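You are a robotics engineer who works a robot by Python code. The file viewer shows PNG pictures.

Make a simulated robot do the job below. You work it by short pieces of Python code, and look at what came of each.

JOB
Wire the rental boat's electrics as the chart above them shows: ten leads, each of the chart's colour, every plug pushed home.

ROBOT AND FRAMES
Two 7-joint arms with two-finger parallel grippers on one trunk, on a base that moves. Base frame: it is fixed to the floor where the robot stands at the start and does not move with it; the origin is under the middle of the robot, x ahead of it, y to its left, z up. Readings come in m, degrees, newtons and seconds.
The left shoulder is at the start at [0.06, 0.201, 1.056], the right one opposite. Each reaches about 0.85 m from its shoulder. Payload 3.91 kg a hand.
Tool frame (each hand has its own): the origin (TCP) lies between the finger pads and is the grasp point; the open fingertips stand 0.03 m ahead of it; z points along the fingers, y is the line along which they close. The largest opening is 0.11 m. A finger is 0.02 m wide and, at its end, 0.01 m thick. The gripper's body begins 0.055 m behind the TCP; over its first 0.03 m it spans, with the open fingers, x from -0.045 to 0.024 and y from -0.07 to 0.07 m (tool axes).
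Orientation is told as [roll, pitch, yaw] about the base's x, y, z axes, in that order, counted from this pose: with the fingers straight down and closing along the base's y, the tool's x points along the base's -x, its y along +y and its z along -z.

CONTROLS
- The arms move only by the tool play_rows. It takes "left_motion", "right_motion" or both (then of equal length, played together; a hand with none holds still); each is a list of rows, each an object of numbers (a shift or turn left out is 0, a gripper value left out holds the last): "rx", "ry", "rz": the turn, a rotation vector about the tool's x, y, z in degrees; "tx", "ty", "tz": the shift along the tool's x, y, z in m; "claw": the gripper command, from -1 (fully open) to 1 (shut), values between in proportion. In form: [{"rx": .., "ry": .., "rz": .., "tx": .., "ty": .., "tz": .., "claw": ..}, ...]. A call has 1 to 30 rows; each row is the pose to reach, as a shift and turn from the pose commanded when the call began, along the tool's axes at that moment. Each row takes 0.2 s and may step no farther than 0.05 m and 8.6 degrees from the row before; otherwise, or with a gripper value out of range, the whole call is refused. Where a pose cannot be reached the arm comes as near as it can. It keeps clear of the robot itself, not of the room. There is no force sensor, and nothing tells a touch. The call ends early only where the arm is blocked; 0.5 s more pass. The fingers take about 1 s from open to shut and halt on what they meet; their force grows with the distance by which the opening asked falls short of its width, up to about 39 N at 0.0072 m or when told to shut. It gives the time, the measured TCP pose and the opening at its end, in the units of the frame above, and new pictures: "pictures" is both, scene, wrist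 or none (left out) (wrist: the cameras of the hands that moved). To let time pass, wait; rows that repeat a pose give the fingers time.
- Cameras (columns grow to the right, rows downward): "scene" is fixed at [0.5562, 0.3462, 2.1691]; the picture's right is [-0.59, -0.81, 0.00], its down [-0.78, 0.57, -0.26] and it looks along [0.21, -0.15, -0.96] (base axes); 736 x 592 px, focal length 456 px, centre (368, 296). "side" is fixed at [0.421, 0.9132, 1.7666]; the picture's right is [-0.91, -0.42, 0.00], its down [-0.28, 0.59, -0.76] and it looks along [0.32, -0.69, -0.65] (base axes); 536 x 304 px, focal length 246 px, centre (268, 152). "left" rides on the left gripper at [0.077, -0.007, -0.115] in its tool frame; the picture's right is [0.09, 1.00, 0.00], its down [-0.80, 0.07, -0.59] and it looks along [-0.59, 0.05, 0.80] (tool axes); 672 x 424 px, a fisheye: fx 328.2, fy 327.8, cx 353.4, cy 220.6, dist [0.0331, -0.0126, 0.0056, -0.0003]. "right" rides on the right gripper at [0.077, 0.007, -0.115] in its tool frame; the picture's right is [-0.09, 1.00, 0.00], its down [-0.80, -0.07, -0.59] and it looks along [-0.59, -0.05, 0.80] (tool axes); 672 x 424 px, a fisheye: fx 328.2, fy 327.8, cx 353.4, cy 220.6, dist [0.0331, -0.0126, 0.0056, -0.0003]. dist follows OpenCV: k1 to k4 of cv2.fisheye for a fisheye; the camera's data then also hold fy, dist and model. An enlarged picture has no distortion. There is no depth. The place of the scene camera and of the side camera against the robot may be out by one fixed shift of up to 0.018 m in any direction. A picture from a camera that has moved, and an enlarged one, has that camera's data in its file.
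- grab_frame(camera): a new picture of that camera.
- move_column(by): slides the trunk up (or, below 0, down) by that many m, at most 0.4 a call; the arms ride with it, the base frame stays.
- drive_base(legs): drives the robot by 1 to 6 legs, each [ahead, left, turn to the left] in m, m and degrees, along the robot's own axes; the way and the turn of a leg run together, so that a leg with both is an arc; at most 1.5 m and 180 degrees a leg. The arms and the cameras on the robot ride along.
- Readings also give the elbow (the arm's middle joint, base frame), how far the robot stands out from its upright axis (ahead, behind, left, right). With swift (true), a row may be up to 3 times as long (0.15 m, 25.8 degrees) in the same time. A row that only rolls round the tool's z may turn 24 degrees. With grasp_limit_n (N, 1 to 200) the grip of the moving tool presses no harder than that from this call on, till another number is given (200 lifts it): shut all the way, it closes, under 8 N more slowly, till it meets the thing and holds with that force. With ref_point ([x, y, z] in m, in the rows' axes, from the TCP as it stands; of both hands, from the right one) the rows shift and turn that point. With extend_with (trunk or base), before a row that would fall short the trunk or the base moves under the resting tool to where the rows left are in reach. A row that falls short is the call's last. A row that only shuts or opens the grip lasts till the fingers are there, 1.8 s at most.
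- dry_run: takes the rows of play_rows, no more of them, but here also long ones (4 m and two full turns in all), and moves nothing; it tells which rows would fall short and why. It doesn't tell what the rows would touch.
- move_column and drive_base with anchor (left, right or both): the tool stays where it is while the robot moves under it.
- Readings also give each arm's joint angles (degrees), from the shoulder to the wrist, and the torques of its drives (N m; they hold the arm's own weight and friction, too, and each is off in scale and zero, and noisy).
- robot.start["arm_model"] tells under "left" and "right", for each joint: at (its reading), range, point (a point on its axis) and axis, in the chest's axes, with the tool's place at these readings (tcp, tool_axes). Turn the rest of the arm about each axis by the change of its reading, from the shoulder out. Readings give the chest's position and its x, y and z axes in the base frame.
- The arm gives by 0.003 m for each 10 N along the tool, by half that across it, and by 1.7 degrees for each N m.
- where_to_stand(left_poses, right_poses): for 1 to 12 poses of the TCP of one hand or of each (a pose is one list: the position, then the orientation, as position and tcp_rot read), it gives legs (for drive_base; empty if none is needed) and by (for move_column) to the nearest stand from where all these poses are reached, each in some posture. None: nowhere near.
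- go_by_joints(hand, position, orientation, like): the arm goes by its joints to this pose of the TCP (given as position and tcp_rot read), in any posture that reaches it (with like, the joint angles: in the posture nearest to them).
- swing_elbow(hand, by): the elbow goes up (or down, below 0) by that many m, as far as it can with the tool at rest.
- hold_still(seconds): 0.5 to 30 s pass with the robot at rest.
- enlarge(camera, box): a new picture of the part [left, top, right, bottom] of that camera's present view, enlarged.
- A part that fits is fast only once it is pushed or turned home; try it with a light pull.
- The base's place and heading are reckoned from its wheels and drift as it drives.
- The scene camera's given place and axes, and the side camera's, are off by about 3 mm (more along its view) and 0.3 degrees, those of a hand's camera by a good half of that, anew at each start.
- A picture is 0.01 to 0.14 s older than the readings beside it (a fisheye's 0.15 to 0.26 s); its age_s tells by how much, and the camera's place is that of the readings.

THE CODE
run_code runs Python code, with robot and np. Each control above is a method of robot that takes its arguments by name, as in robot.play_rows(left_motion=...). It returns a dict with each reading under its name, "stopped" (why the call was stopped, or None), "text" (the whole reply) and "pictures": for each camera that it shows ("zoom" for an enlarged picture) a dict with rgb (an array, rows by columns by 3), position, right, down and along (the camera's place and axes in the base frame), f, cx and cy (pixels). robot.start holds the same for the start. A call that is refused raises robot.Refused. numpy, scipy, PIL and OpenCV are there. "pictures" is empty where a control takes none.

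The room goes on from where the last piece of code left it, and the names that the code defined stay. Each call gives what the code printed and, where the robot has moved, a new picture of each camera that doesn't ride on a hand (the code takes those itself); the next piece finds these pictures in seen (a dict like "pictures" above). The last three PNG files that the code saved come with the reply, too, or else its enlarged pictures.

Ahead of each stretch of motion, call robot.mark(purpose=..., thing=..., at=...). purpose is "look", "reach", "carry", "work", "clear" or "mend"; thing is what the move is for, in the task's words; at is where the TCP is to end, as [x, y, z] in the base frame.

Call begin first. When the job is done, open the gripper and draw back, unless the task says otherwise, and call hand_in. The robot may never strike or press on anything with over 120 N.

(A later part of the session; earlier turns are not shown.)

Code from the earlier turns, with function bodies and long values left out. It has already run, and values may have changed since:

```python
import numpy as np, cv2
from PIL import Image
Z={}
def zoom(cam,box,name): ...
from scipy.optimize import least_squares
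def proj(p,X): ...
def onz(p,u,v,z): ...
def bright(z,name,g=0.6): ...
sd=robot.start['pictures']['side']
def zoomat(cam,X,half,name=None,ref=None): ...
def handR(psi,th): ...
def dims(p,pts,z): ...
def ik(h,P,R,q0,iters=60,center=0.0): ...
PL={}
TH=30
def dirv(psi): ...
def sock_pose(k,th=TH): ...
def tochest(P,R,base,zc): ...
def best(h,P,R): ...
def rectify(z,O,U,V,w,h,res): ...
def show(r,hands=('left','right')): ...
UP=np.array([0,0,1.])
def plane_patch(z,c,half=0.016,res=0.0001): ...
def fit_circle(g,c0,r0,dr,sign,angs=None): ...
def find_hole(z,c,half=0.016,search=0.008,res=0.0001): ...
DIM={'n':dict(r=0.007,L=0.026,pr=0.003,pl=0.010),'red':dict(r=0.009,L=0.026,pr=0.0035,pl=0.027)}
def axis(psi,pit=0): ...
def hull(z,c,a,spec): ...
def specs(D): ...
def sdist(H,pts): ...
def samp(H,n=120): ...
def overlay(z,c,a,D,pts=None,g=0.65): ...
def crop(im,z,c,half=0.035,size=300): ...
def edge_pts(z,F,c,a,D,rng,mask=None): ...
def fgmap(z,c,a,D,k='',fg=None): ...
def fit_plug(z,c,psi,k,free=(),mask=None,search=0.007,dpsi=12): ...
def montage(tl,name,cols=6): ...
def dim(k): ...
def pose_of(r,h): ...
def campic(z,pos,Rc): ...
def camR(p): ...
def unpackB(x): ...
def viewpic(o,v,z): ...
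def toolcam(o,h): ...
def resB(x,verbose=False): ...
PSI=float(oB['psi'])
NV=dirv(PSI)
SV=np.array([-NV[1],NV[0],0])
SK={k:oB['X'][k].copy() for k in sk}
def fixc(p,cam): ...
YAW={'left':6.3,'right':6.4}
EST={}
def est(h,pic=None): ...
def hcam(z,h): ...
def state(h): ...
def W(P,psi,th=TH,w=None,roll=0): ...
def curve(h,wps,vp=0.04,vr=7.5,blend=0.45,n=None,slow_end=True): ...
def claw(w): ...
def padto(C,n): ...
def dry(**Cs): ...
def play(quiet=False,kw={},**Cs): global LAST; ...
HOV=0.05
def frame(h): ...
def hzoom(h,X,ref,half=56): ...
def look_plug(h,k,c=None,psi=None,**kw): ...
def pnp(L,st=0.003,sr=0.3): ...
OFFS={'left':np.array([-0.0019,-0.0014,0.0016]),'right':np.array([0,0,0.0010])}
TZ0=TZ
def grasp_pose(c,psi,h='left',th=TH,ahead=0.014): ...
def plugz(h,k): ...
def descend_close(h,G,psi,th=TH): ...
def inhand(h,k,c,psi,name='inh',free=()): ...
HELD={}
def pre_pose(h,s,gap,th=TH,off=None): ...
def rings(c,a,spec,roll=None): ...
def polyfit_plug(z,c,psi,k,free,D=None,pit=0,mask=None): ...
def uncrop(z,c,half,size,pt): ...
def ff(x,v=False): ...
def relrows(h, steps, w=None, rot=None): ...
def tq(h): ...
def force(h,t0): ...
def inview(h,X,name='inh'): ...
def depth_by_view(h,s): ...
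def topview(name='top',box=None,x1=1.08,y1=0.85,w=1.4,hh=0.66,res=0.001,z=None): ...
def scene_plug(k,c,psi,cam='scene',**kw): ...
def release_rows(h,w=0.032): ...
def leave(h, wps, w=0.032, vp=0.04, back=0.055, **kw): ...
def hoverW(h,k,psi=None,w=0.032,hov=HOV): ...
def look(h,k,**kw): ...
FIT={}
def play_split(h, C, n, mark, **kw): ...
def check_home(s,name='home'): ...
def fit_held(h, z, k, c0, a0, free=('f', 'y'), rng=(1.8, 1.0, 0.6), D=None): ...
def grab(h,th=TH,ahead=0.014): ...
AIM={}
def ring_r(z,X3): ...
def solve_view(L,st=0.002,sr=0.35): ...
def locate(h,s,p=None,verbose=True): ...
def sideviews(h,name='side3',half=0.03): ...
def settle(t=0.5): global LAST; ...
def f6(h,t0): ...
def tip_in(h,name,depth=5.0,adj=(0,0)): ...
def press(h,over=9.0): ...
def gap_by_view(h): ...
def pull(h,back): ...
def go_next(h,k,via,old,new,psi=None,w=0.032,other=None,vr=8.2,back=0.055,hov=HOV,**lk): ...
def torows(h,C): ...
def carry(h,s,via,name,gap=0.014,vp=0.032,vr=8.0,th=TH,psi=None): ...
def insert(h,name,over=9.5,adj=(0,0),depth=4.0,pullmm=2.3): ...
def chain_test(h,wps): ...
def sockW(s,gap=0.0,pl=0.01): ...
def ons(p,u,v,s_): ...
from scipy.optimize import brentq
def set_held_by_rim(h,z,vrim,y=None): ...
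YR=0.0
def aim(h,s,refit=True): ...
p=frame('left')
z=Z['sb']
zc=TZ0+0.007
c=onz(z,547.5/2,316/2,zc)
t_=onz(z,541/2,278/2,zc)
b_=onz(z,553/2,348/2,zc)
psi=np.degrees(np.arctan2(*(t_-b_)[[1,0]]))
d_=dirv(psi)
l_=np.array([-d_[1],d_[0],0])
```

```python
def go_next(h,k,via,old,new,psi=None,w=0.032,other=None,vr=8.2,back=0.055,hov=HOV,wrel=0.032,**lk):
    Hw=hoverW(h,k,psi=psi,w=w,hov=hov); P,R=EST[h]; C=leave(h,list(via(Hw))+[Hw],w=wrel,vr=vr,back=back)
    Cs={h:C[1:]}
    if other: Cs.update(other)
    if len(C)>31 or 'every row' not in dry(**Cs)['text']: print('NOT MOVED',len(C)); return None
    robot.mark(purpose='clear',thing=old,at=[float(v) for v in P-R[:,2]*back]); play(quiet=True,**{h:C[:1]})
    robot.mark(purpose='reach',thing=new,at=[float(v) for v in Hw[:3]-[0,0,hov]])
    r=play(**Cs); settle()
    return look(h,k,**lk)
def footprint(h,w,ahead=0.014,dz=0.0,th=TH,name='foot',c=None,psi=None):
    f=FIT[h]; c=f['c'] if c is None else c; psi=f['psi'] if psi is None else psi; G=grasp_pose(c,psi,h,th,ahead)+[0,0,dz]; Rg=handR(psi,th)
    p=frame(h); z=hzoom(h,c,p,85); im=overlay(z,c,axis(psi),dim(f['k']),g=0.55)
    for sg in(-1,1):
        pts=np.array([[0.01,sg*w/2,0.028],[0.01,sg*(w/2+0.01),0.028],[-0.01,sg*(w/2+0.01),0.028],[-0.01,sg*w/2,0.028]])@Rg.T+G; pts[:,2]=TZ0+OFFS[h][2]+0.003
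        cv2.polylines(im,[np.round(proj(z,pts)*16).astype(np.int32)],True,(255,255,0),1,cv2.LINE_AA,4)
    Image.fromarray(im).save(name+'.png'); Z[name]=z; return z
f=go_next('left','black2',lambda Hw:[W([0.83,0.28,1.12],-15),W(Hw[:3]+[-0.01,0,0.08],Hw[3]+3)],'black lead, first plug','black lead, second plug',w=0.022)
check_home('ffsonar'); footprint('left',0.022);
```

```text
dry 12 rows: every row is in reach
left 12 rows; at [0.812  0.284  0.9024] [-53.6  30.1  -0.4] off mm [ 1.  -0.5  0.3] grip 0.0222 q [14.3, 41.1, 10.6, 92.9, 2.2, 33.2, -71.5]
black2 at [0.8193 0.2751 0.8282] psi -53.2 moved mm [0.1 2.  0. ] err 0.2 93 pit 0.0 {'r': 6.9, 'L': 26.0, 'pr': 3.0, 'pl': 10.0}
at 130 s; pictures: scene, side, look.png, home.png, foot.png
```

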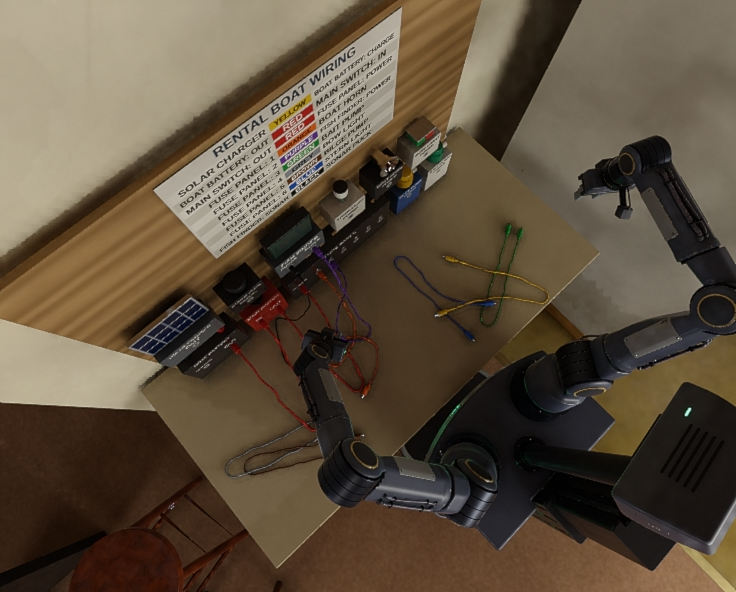

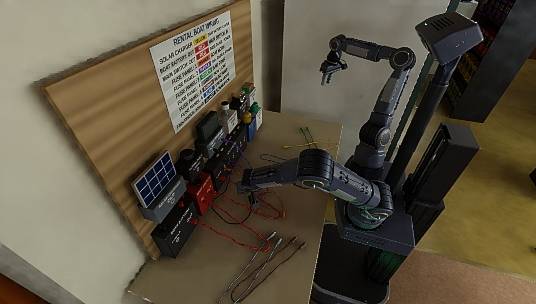

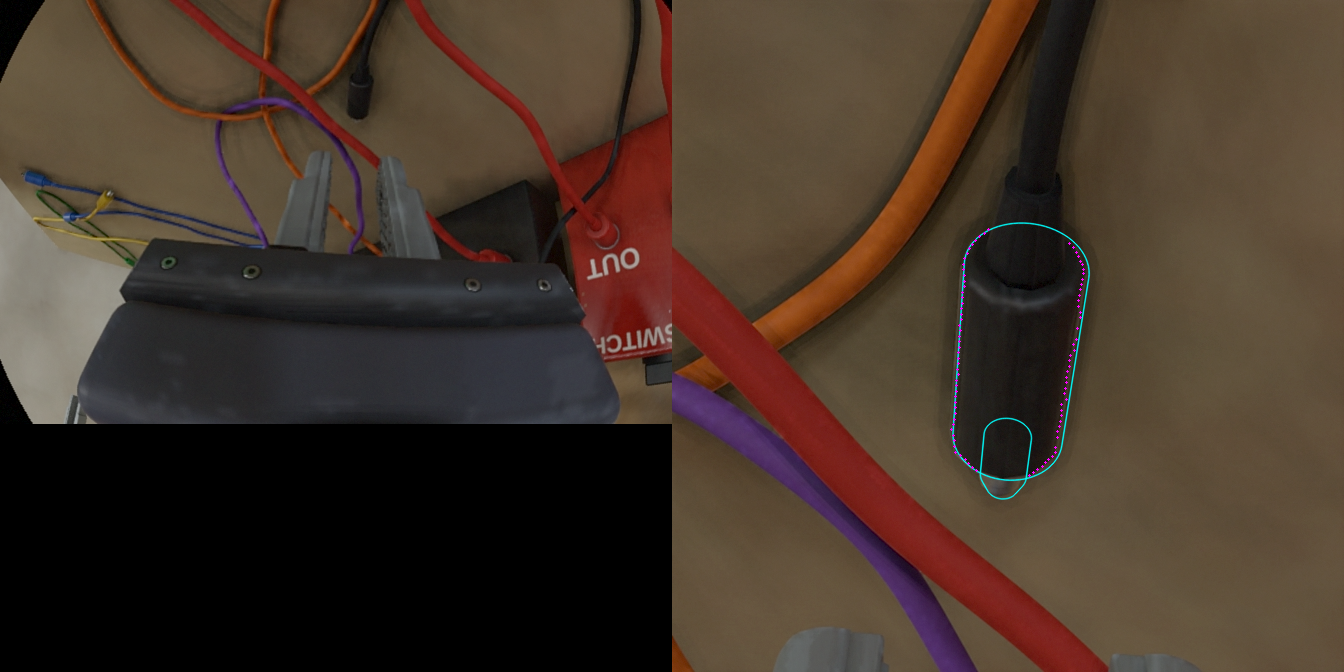

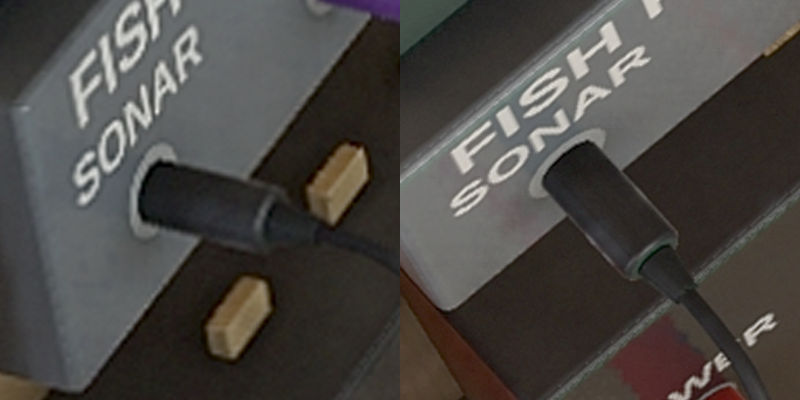

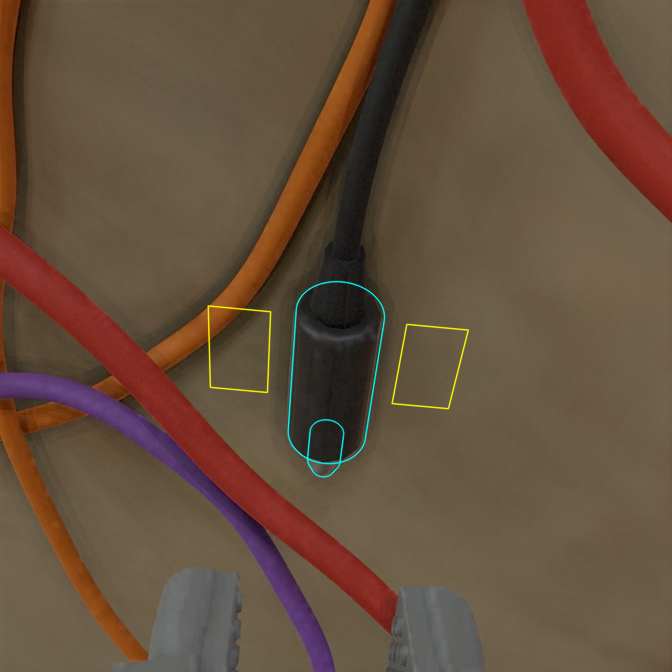

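```python
def grab(h,th=TH,ahead=0.014,lat=0.0,dz=0.0):
    f=FIT[h]; k=f['k']; G=grasp_pose(f['c'],f['psi'],h,th,ahead)+lat*dirv(f['psi']+90)+[0,0,dz]
    descend_close(h,G,f['psi'],th)
    p=frame(h); P,R=EST[h]; z=hzoom(h,f['c']+0.005*dirv(f['psi'])+lat*dirv(f['psi']+90),p,56)
    hz=(P[2]+G[2])/2; c=f['c'].copy(); c[2]=f['c'][2]+P[2]-hz
    c0=R.T@(c-P); c0[1]=0.00015 if h=='left' else YR; pt=f.get('pit',0); a0=np.array([-np.cos(np.radians(th-pt)),0,np.sin(np.radians(th-pt))])
    up=np.cross(a0,[0,1,0])
    try:
        g=fit_held(h,z,k,c0,a0); g2=fit_held(h,z,k,g['c'],a0,free=('f','y','u'),rng=(0.6,))
        print('held',k,'fwd/y/up mm',np.round([g['c']@a0*1000,g['c'][1]*1000,g['c']@up*1000],2),'err',round(g['err'],2),'| by size: dfwd,dy,dup',g2['x'].round(2),round(g2['err'],2))
        if g['err']>0.35 or abs((g['c']-c0)@a0)>0.004: print('fit doubtful; prior kept'); g['c']=c0; g['im']=overlay(z,P+R@c0,R@a0,dim(k))
    except Exception as e:
        print('fit failed',e); g=dict(c=c0,im=overlay(z,P+R@c0,R@a0,dim(k)))
    HELD[h]=dict(k=k,c=g['c'],a=a0,z=z,P=P,R=R,im=g['im']); Image.fromarray(g['im']).save('held.png'); return g
g=grab('left',lat=0.0015,ahead=0.0135)
carry('left','puck',lambda P,Q:[W(P+[-0.012,0.012,0.09],YAW['left']+3),W([0.825,0.36,1.06],-20),W(Q-0.045*NV+[0,0.0,0.0],PSI-3)],'black lead, second plug to SONAR PUCK',vp=0.028)
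sideviews('left')
topview(box=[170,200,620,560]);
```

```text
left 6 rows; at [0.8126 0.2856 0.857 ] [-53.3  30.5   0.4] off mm [ 0.2 -1.2  4.9] grip 0.0127 q [16.6, 46.7, 11.2, 93.0, 1.9, 26.9, -73.8]
held black2 fwd/y/up mm [  9.95  -0.68 -26.46] err 0.3 | by size: dfwd,dy,dup [-0.07 -0.07 -0.12] 0.28
dry 14 rows: every row is in reach
left 14 rows; at [0.9265 0.3921 1.0914] [ 6.  29.6 -0.1] off mm [ 2.4 -2.8 -5.8] grip 0.0127 q [-8.5, 38.8, -15.4, 59.8, -8.8, 51.6, -3.3]
socket puck seen True n 4 offset (n,s,z) [-2.7 -2.1  1.1] rot [ 0.14 -0.01  0.23] res 0.2 sd [0.2 0.2 0.2]
slip fwd,y [-0.76  0.54] err 0.35
socket - tip (n,s,z) mm [13.2  2.6  7.2] axis yaw -0.4 pitch -0.5
at 135 s; pictures: scene, side, pre.png, side3.png, top.png
```

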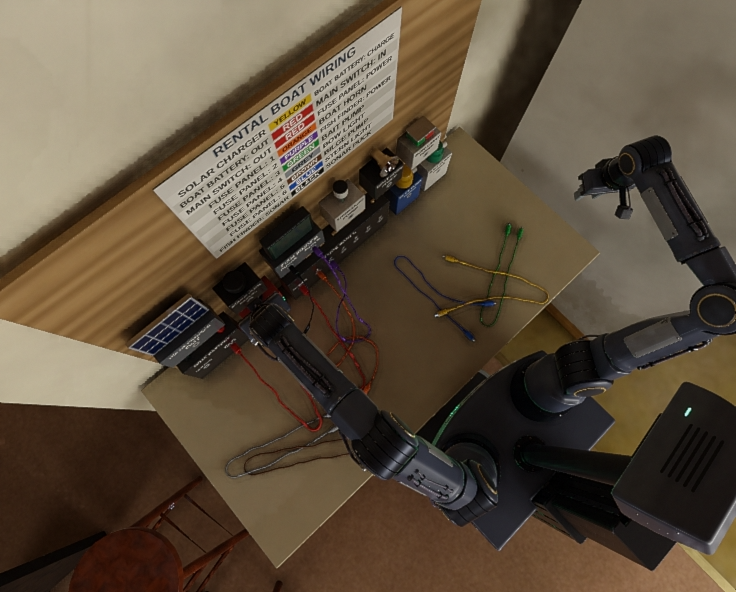

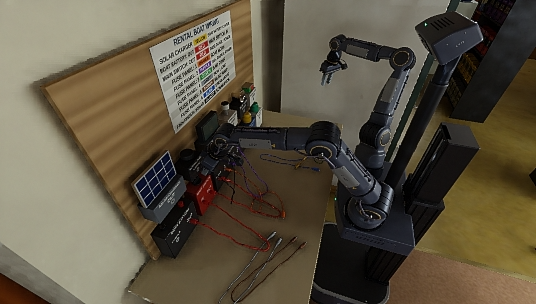

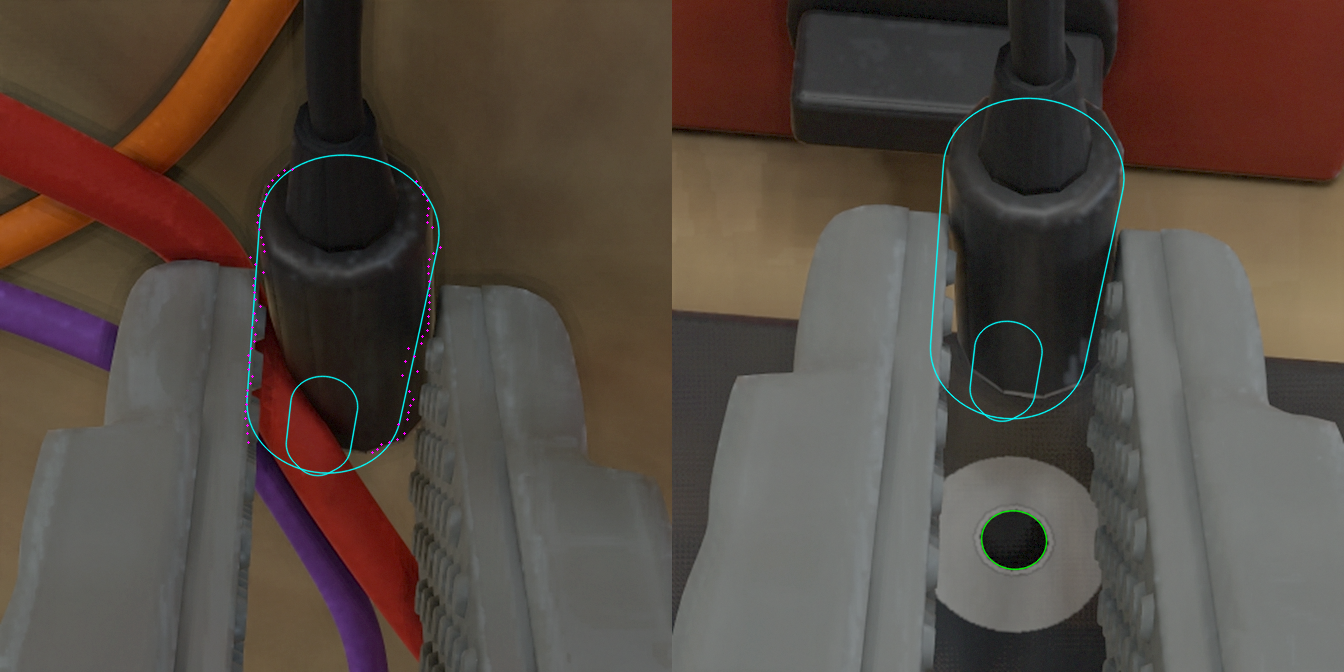

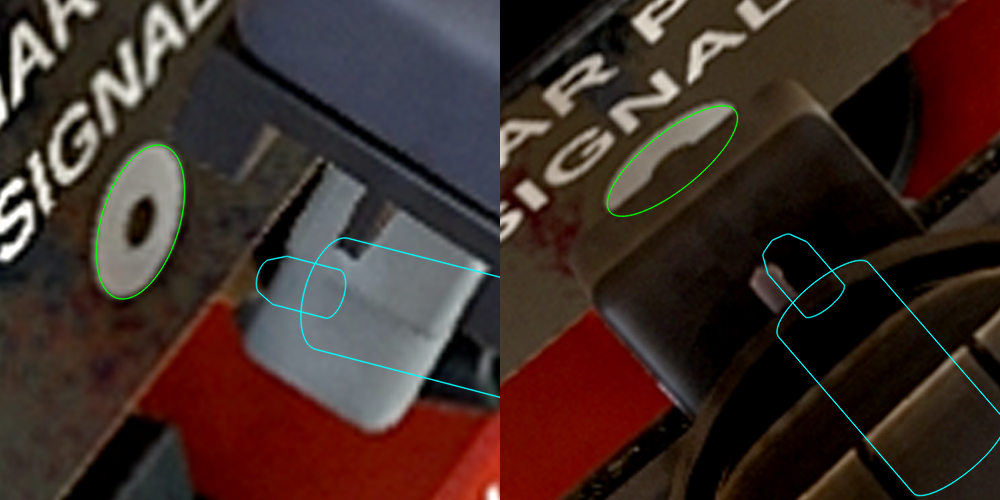

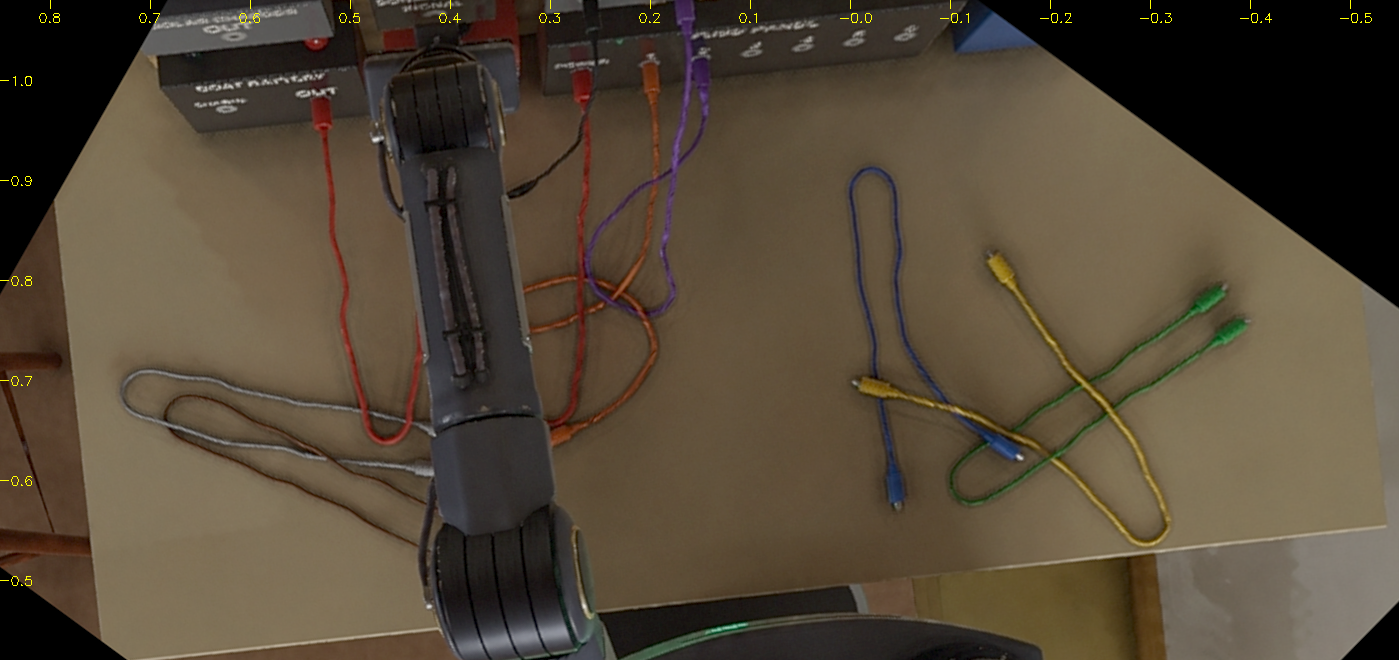

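```python
cN=np.array([0.835,0.466,plugz('left','black2')]); G=grasp_pose(cN,PSI,'left')
P,R=EST['left']
C=curve('left',[W(P-0.08*NV+[0,0.04,-0.02],PSI),W(G+[0,0,0.07],PSI),W(G+[0,0,0.012],PSI)],vp=0.032)
if 'every row' in dry(left=C)['text']:
    robot.mark(purpose='mend',thing='black lead, second plug: grip it anew',at=[float(v) for v in G])
    play(left=C); settle()
    p=frame('left'); P,R=EST['left']; z=hzoom('left',P+R@HELD['left']['c'],p,85); bright(z,'chk',0.55)
    zs=fixc(zoomat('side',cN+[0,0,0.02],44,None,fixc(sd,'side')),'side'); Image.fromarray(cv2.resize(((zs['rgb']/255.)**0.55*255).astype(np.uint8),None,fx=2,fy=2,interpolation=cv2.INTER_CUBIC)).save('sb.png')
    print(G,P)
```

```text
dry 11 rows: every row is in reach
left 11 rows; at [0.8225 0.4654 0.8652] [ 6.1 29.9  0.5] off mm [1.4 0.9 1.1] grip 0.0127 q [12.9, 41.6, -9.5, 92.7, -5.9, 11.2, -18.3]
[0.8211 0.4645 0.8521] [0.8217 0.4655 0.8651]
at 139 s; pictures: scene, side, chk.png, sb.png
```

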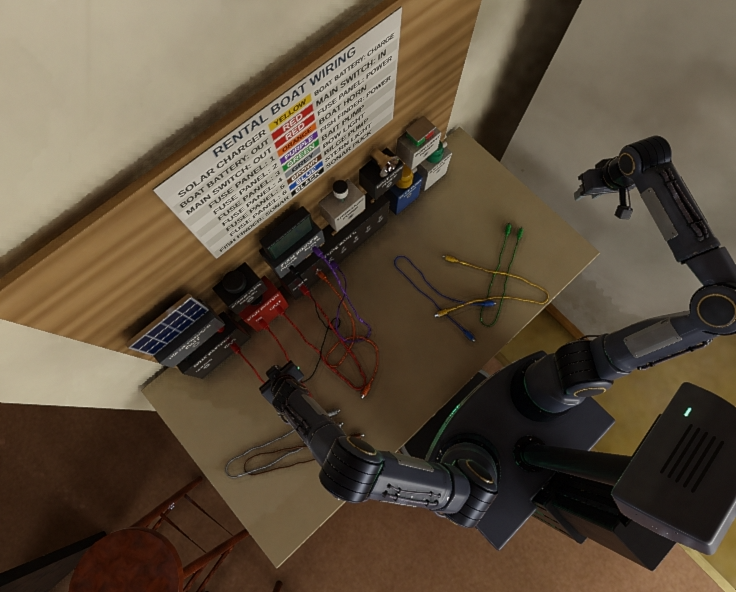

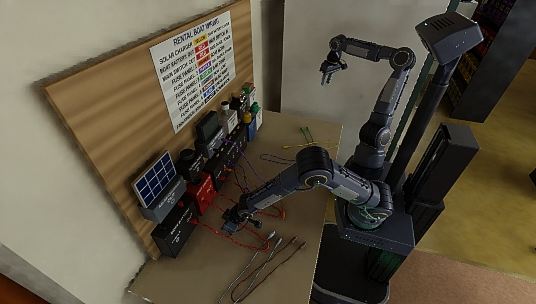

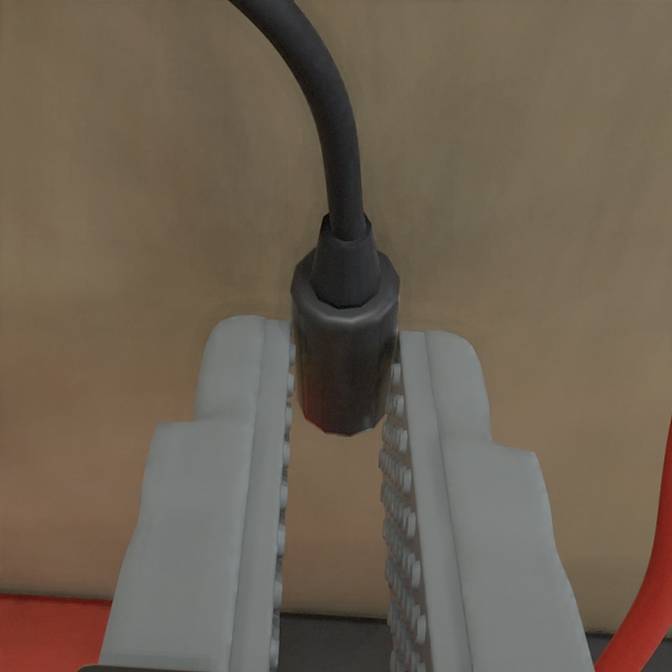

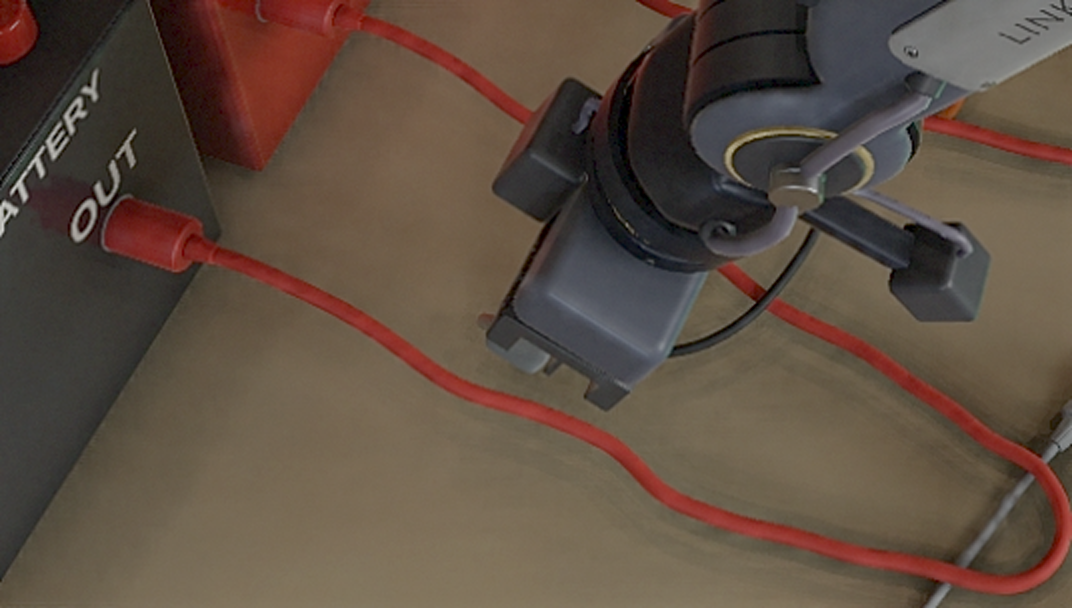

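```python
dzz=(G[2]-EST['left'][0][2])*1000; print(dzz)
play(left=relrows('left',[(0,0,-4.5,0),(0,0,-7,0),(0,0,-7,0.0195),(-1.0,0,-10,0.0195),(-1.5,0,dzz+0.5,0.0195)])); settle()
p=frame('left'); P,R=EST['left']; c=P+0.0135*NV; c[2]=plugz('left','black2'); z=hzoom('left',c,p,62); Z['rg']=z
Image.fromarray(np.hstack([((z['rgb']/255.)**0.5*255).astype(np.uint8),overlay(z,c,NV,DIM['black'],g=0.5)])).save('chk.png')
```

```text
-12.988963506152974
left 5 rows; at [0.8204 0.4657 0.8516] [ 6.2 30.1  0.1] off mm [ 0.2  0.4 -1. ] grip 0.0194 q [14.1, 43.0, -8.8, 93.0, -5.9, 9.4, -18.8]
at 141 s; pictures: scene, side, chk.png
```

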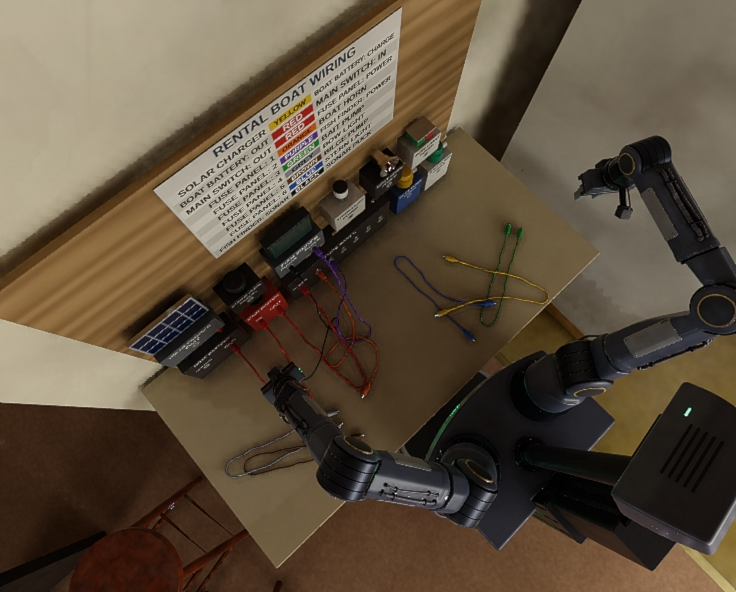

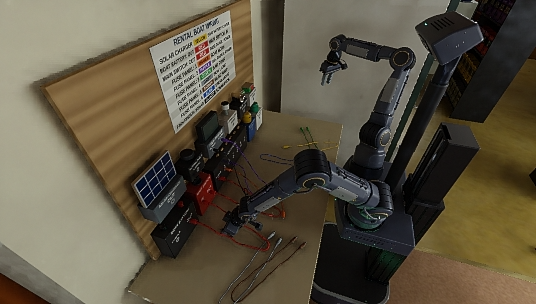

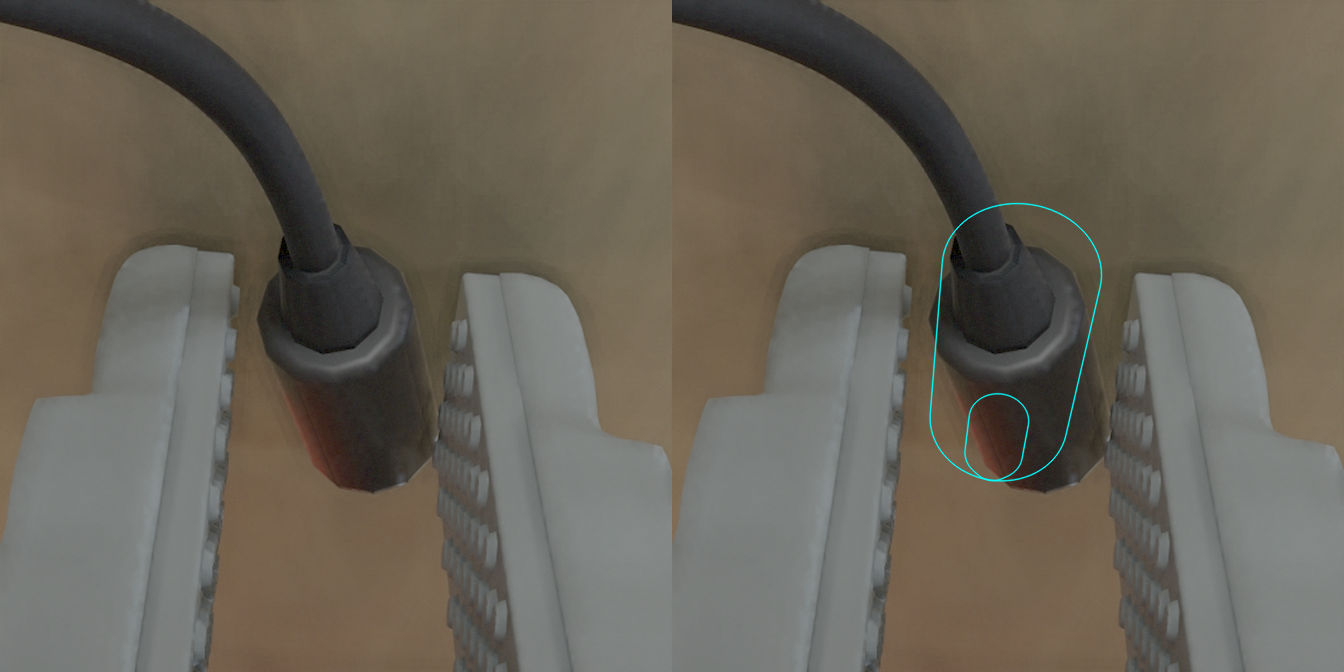

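```python
play(left=relrows('left',[(0.5,0,0,0.0195),(0.5,0,0,0.0)])); settle()
p=frame('left'); P,R=EST['left']; c=P+0.015*NV; c[2]=plugz('left','black2'); z=hzoom('left',c,p,50); Z['rg']=z
Image.fromarray(np.hstack([np.clip((z['rgb']/255.)**0.5*330-40,0,255).astype(np.uint8),overlay(z,c,NV,DIM['black'],g=0.5)])).save('chk.png')
```

```text
left 2 rows; at [0.8207 0.4659 0.8528] [ 6.1 29.9  0.1] off mm [ 0.7 -0.1  0.7] grip 0.0124 q [13.9, 43.1, -9.0, 93.0, -5.9, 9.4, -18.7]
at 142 s; pictures: scene, side, chk.png
```

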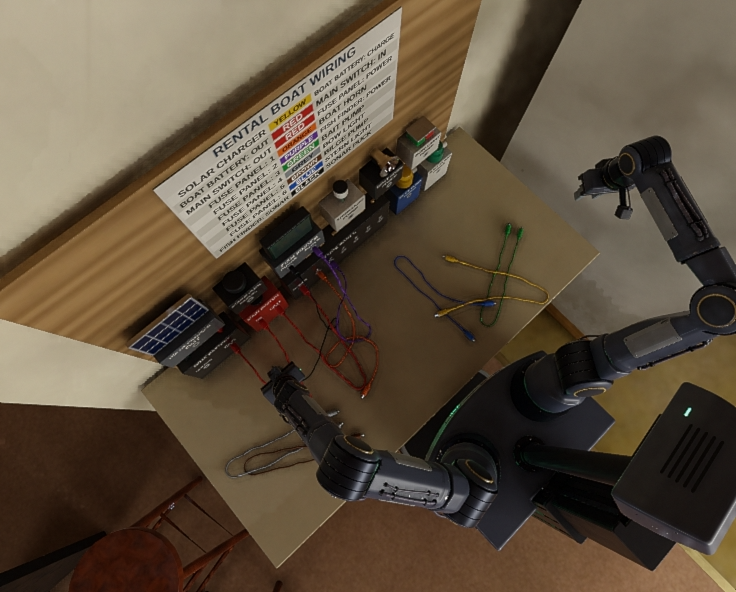

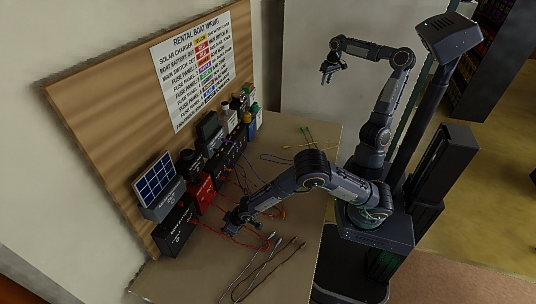

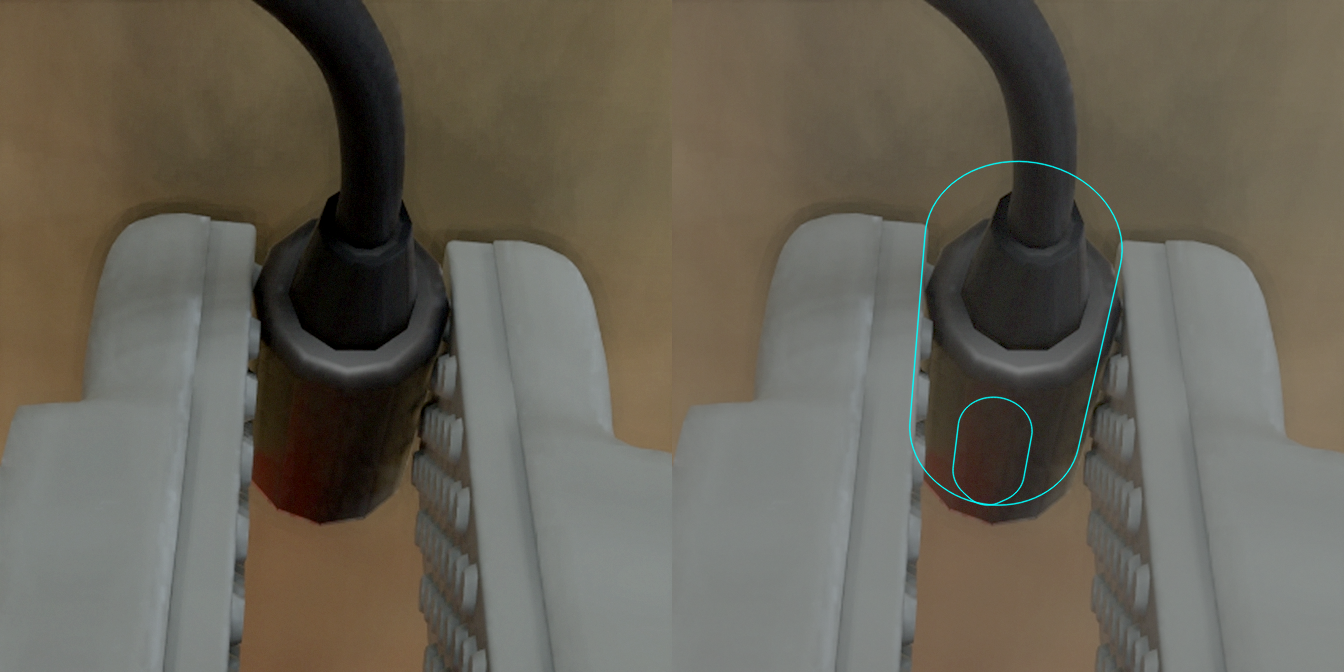

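```python
P,R=EST['left']; z=Z['rg']; c=P+0.015*NV; c[2]=plugz('left','black2'); D=DIM['black']
def relief_v(z,cw,aw,rr): return proj(z,rings(cw,aw,[(-0.013,rr)]))[:,1].max()
rr=brentq(lambda r:relief_v(z,c,NV,r)-284,0.002,0.007); print('relief r',rr); RREL=rr
hz=np.mean([0.8516+0.0005,0.8528,G[2]+0.0005]); zfront=c[2]+P[2]-hz; print(hz,zfront)
def pose2(x):
    aw=axis(state('left')[3],x[1]); fr=P+NV*x[0]*1e-3; fr[2]=zfront+D['r']*(np.cos(np.radians(x[1]))-1); fr+=0.00015*R[:,1]; return fr-0.013*aw,aw
def f2(x):
    cw,aw=pose2(x); return [hull(z,cw,aw,specs(D)[0])[:,1].max()-524.5,relief_v(z,cw,aw,rr)-351]
so=least_squares(f2,[28,-5]); print(so.x); cw,aw=pose2(so.x)
HELD['left']=dict(k='black2',c=R.T@(cw-P),a=R.T@aw,z=z,P=P,R=R,im=overlay(z,cw,aw,D,g=0.5)); Image.fromarray(HELD['left']['im']).save('chk.png'); print(HELD['left']['c'],HELD['left']['a'])
```

```text
relief r 0.0034139684229708717
0.8524906387683129 0.8286229995463836
[29.975  -7.5776]
[-0.0035  0.      0.0281] [-0.7926 -0.0034  0.6097]
at 142 s; pictures: chk.png
```

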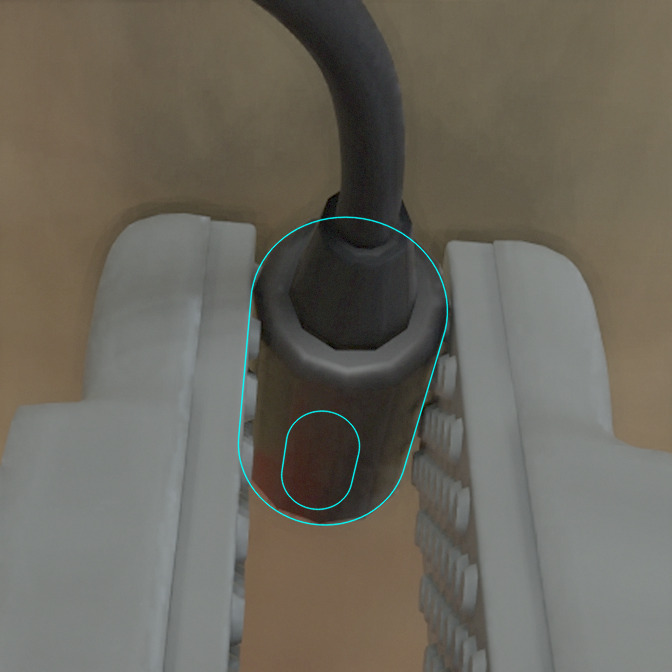

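```python
H=HELD['left']; H['a'][1]=0; H['a']/=np.linalg.norm(H['a']); H['c'][1]=0.00025
th2=float(np.degrees(np.arctan2(H['a'][2],-H['a'][0]))); print(th2)
carry('left','puck',lambda P,Q:[W(P+[0,-0.005,0.10],PSI,32),W(Q-0.06*NV+[0,0.01,0.0],PSI,th2)],'black lead, second plug to SONAR PUCK',vp=0.032,th=th2)
sideviews('left')
```

```text
37.57017203344337
dry 11 rows: every row is in reach
left 11 rows; at [0.9154 0.3931 1.0898] [ 6.  37.5 -0.1] off mm [ 1.1  0.2 -1.1] grip 0.0124 q [-9.8, 33.3, -16.4, 72.0, -9.8, 37.0, -2.4]
socket puck seen True n 4 offset (n,s,z) [-2.6 -1.8  1.2] rot [ 0.05 -0.02  0.21] res 0.2 sd [0.3 0.2 0.2]
slip fwd,y [-0.49  0.33] err 0.25
socket - tip (n,s,z) mm [14.1  1.2  1. ] axis yaw -0.3 pitch -0.0
at 147 s; pictures: scene, side, pre.png, side3.png
```

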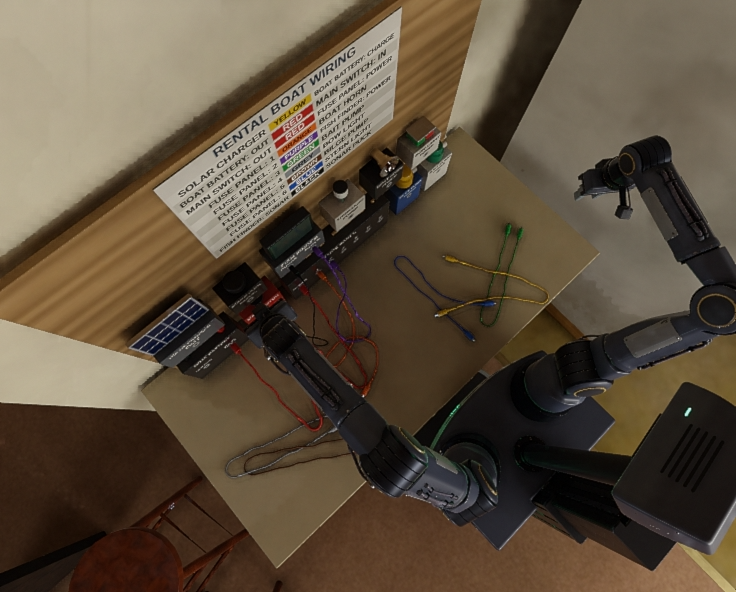

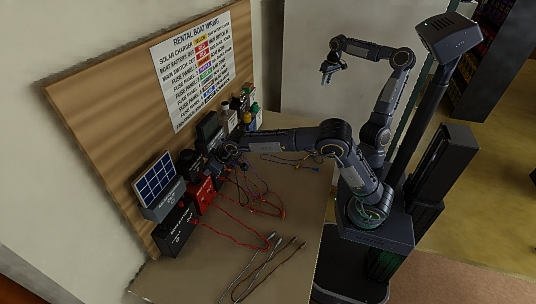

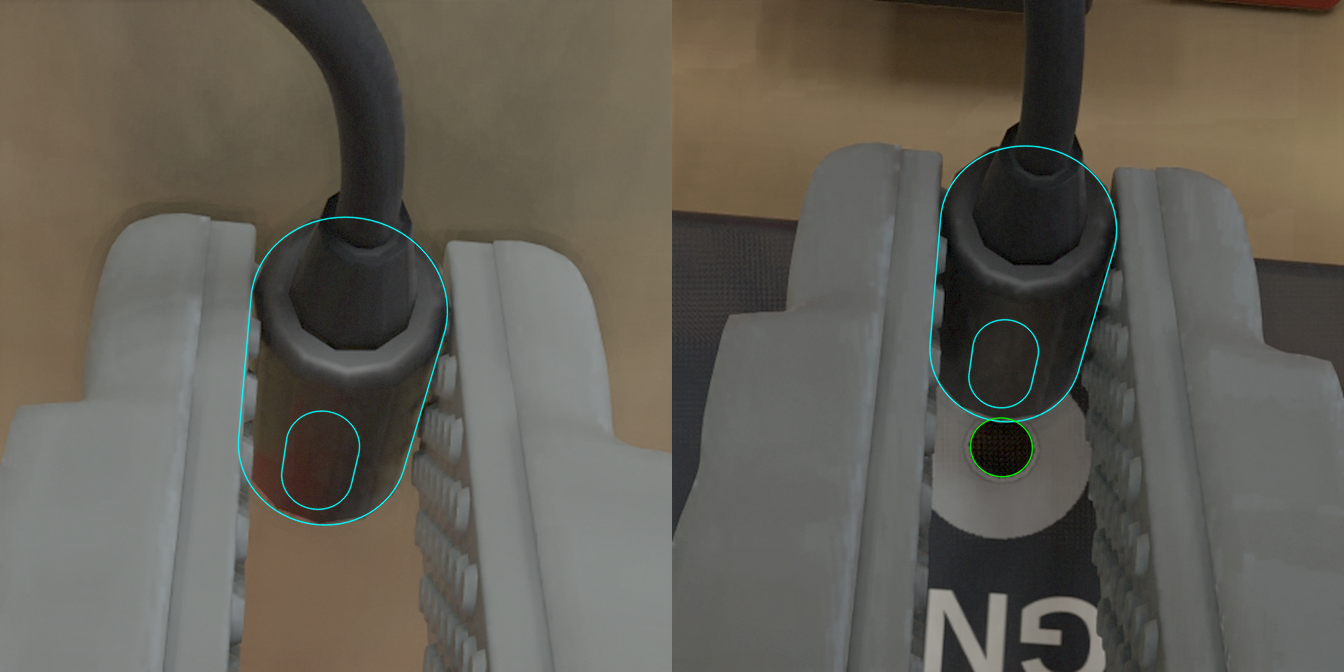

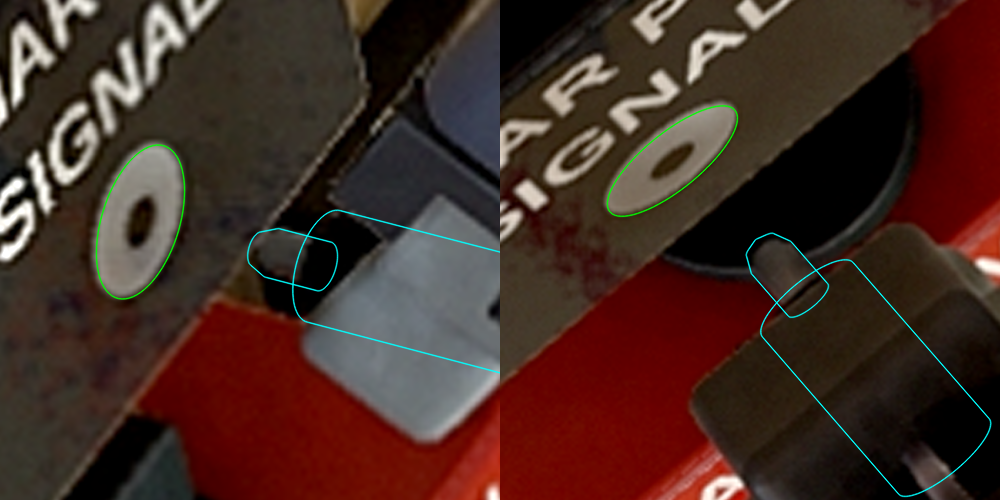

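```python
insert('left','black lead, second plug into SONAR PUCK',pullmm=2.6,over=9.0,adj=(-0.2,0.1))
topview(box=[170,200,620,560]);
z=zoom('scene',[410,230,560,350],'x2'); bright(z,'x2')
```

```text
tip in: moved [18.1  3.  -0.1] of 18.1 force [1.8 0.8 2.1] dtau [-0.04 -1.27 -0.03 -1.44 -0.03 -0.49  0.  ]
press: force [16.8  2.3  8.1] dtau [-1.39 -4.44  0.38 -6.85 -0.12 -4.41  0.04] tilt 36.1
pull: force [-12.3   1.2   4. ] dtau [ 0.87 -3.4  -0.6   1.26 -0.05  1.02 -0.02] tilt 38.0
socket puck seen False n 2 offset (n,s,z) [-1.9 -1.6  0.6] rot [0.11 0.27 0.08] res 0.1 sd [1.4 1.4 0.7]
face - socket (n,s,z) mm [ 1.   0.2 -0.6] slip [-0.6  0.4]
at 150 s; pictures: scene, side, seat.png, top.png, x2.png
```

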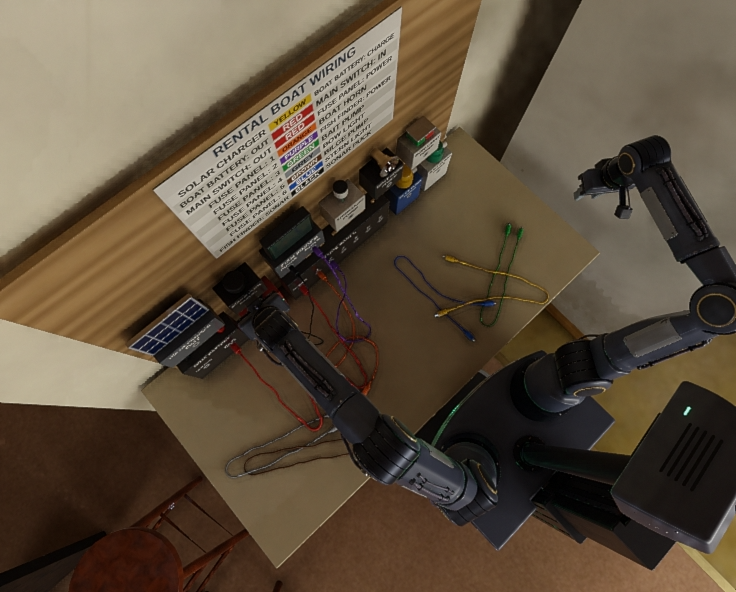

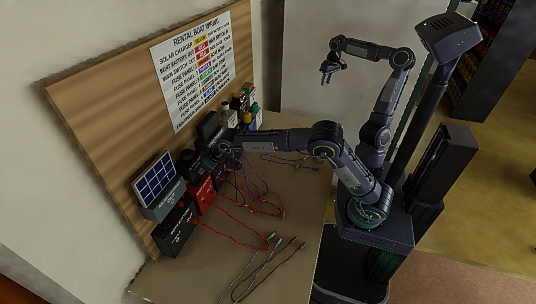

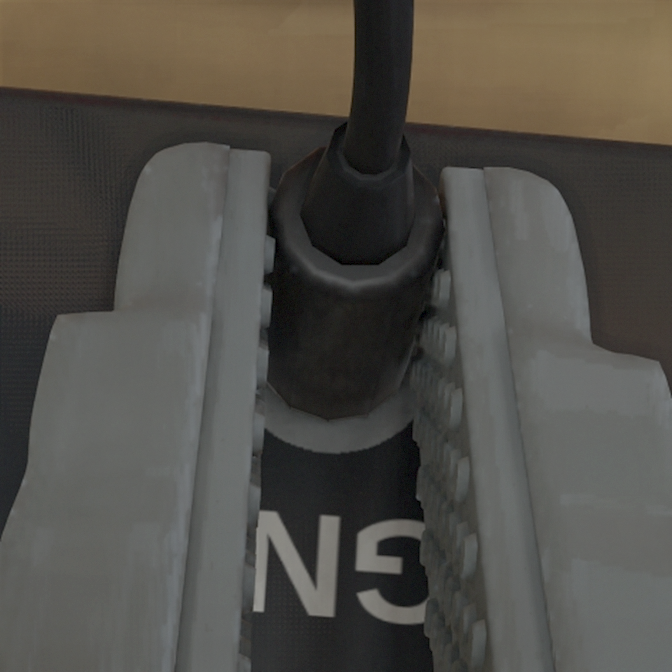

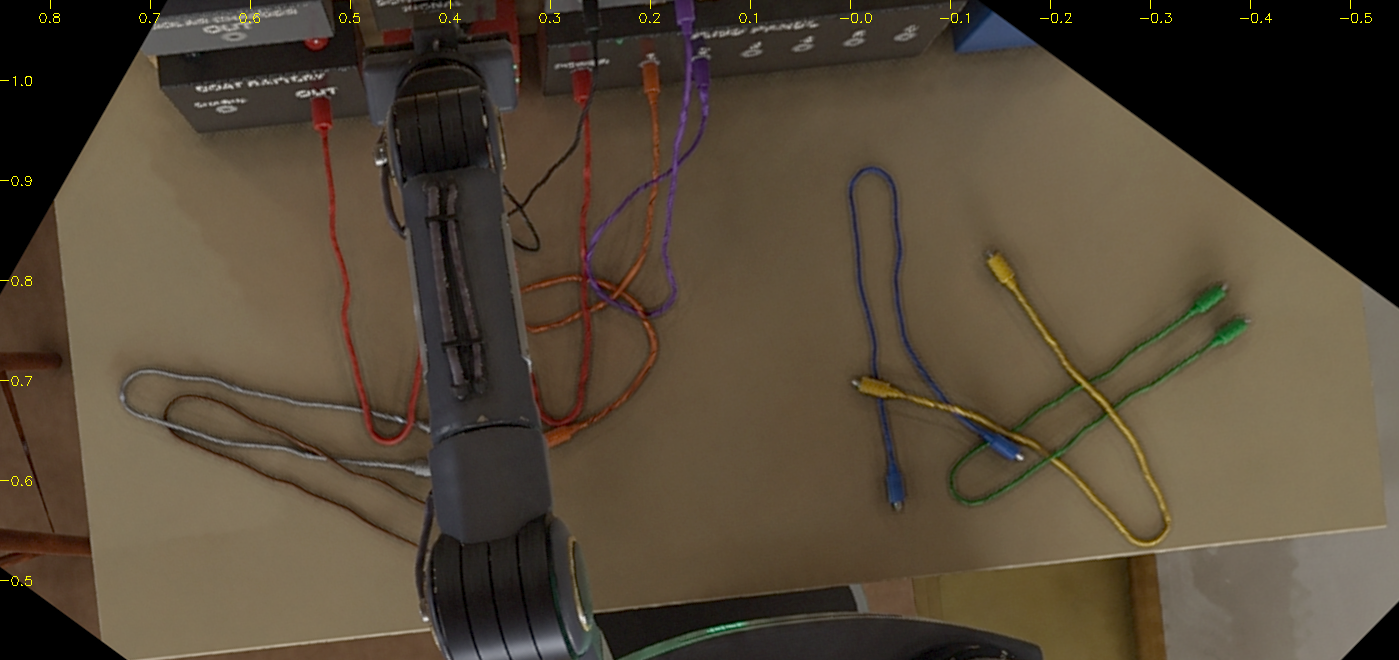

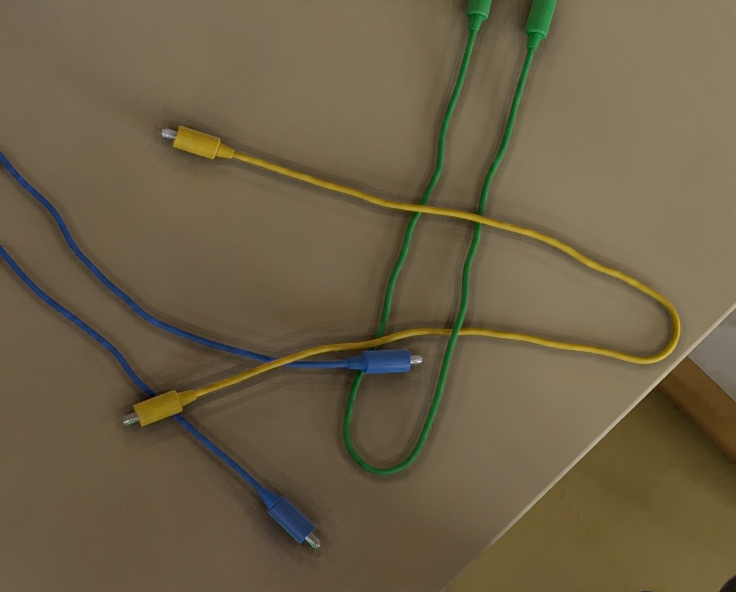

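```python
PL['yellow1']=scene_plug('yellow1',[0.812,-0.151],36)
k='yellow1'; Hw=hoverW('left',k); P,R=EST['left']; print(Hw)
r=chain_test('left',[W(P-R[:,2]*0.055,PSI,37),W([0.78,0.2,1.13],20),W(Hw[:3]+[-0.01,0.03,0.08],Hw[3]),Hw,W(Hw[:3]-[0,0,HOV],Hw[3]),W(Hw[:3]+[-0.05,0.05,0.2],Hw[3]),W([0.70,0.2,1.2],45),W([0.74,0.68,1.02],25),sockW('charge',0.04),sockW('charge')])
```

```text
yellow1 scene [ 0.8119 -0.1489  0.8273] 33.3 err 0.17 95
[ 0.7977 -0.1586  0.9021 33.3078 30.      0.      0.032 ]
segment ends [ 1  4  8  9 10 13 17 22 24 25]
dry 25 rows: every row is in reach
at 150 s; pictures: scene, side, sp_yellow1.png
```

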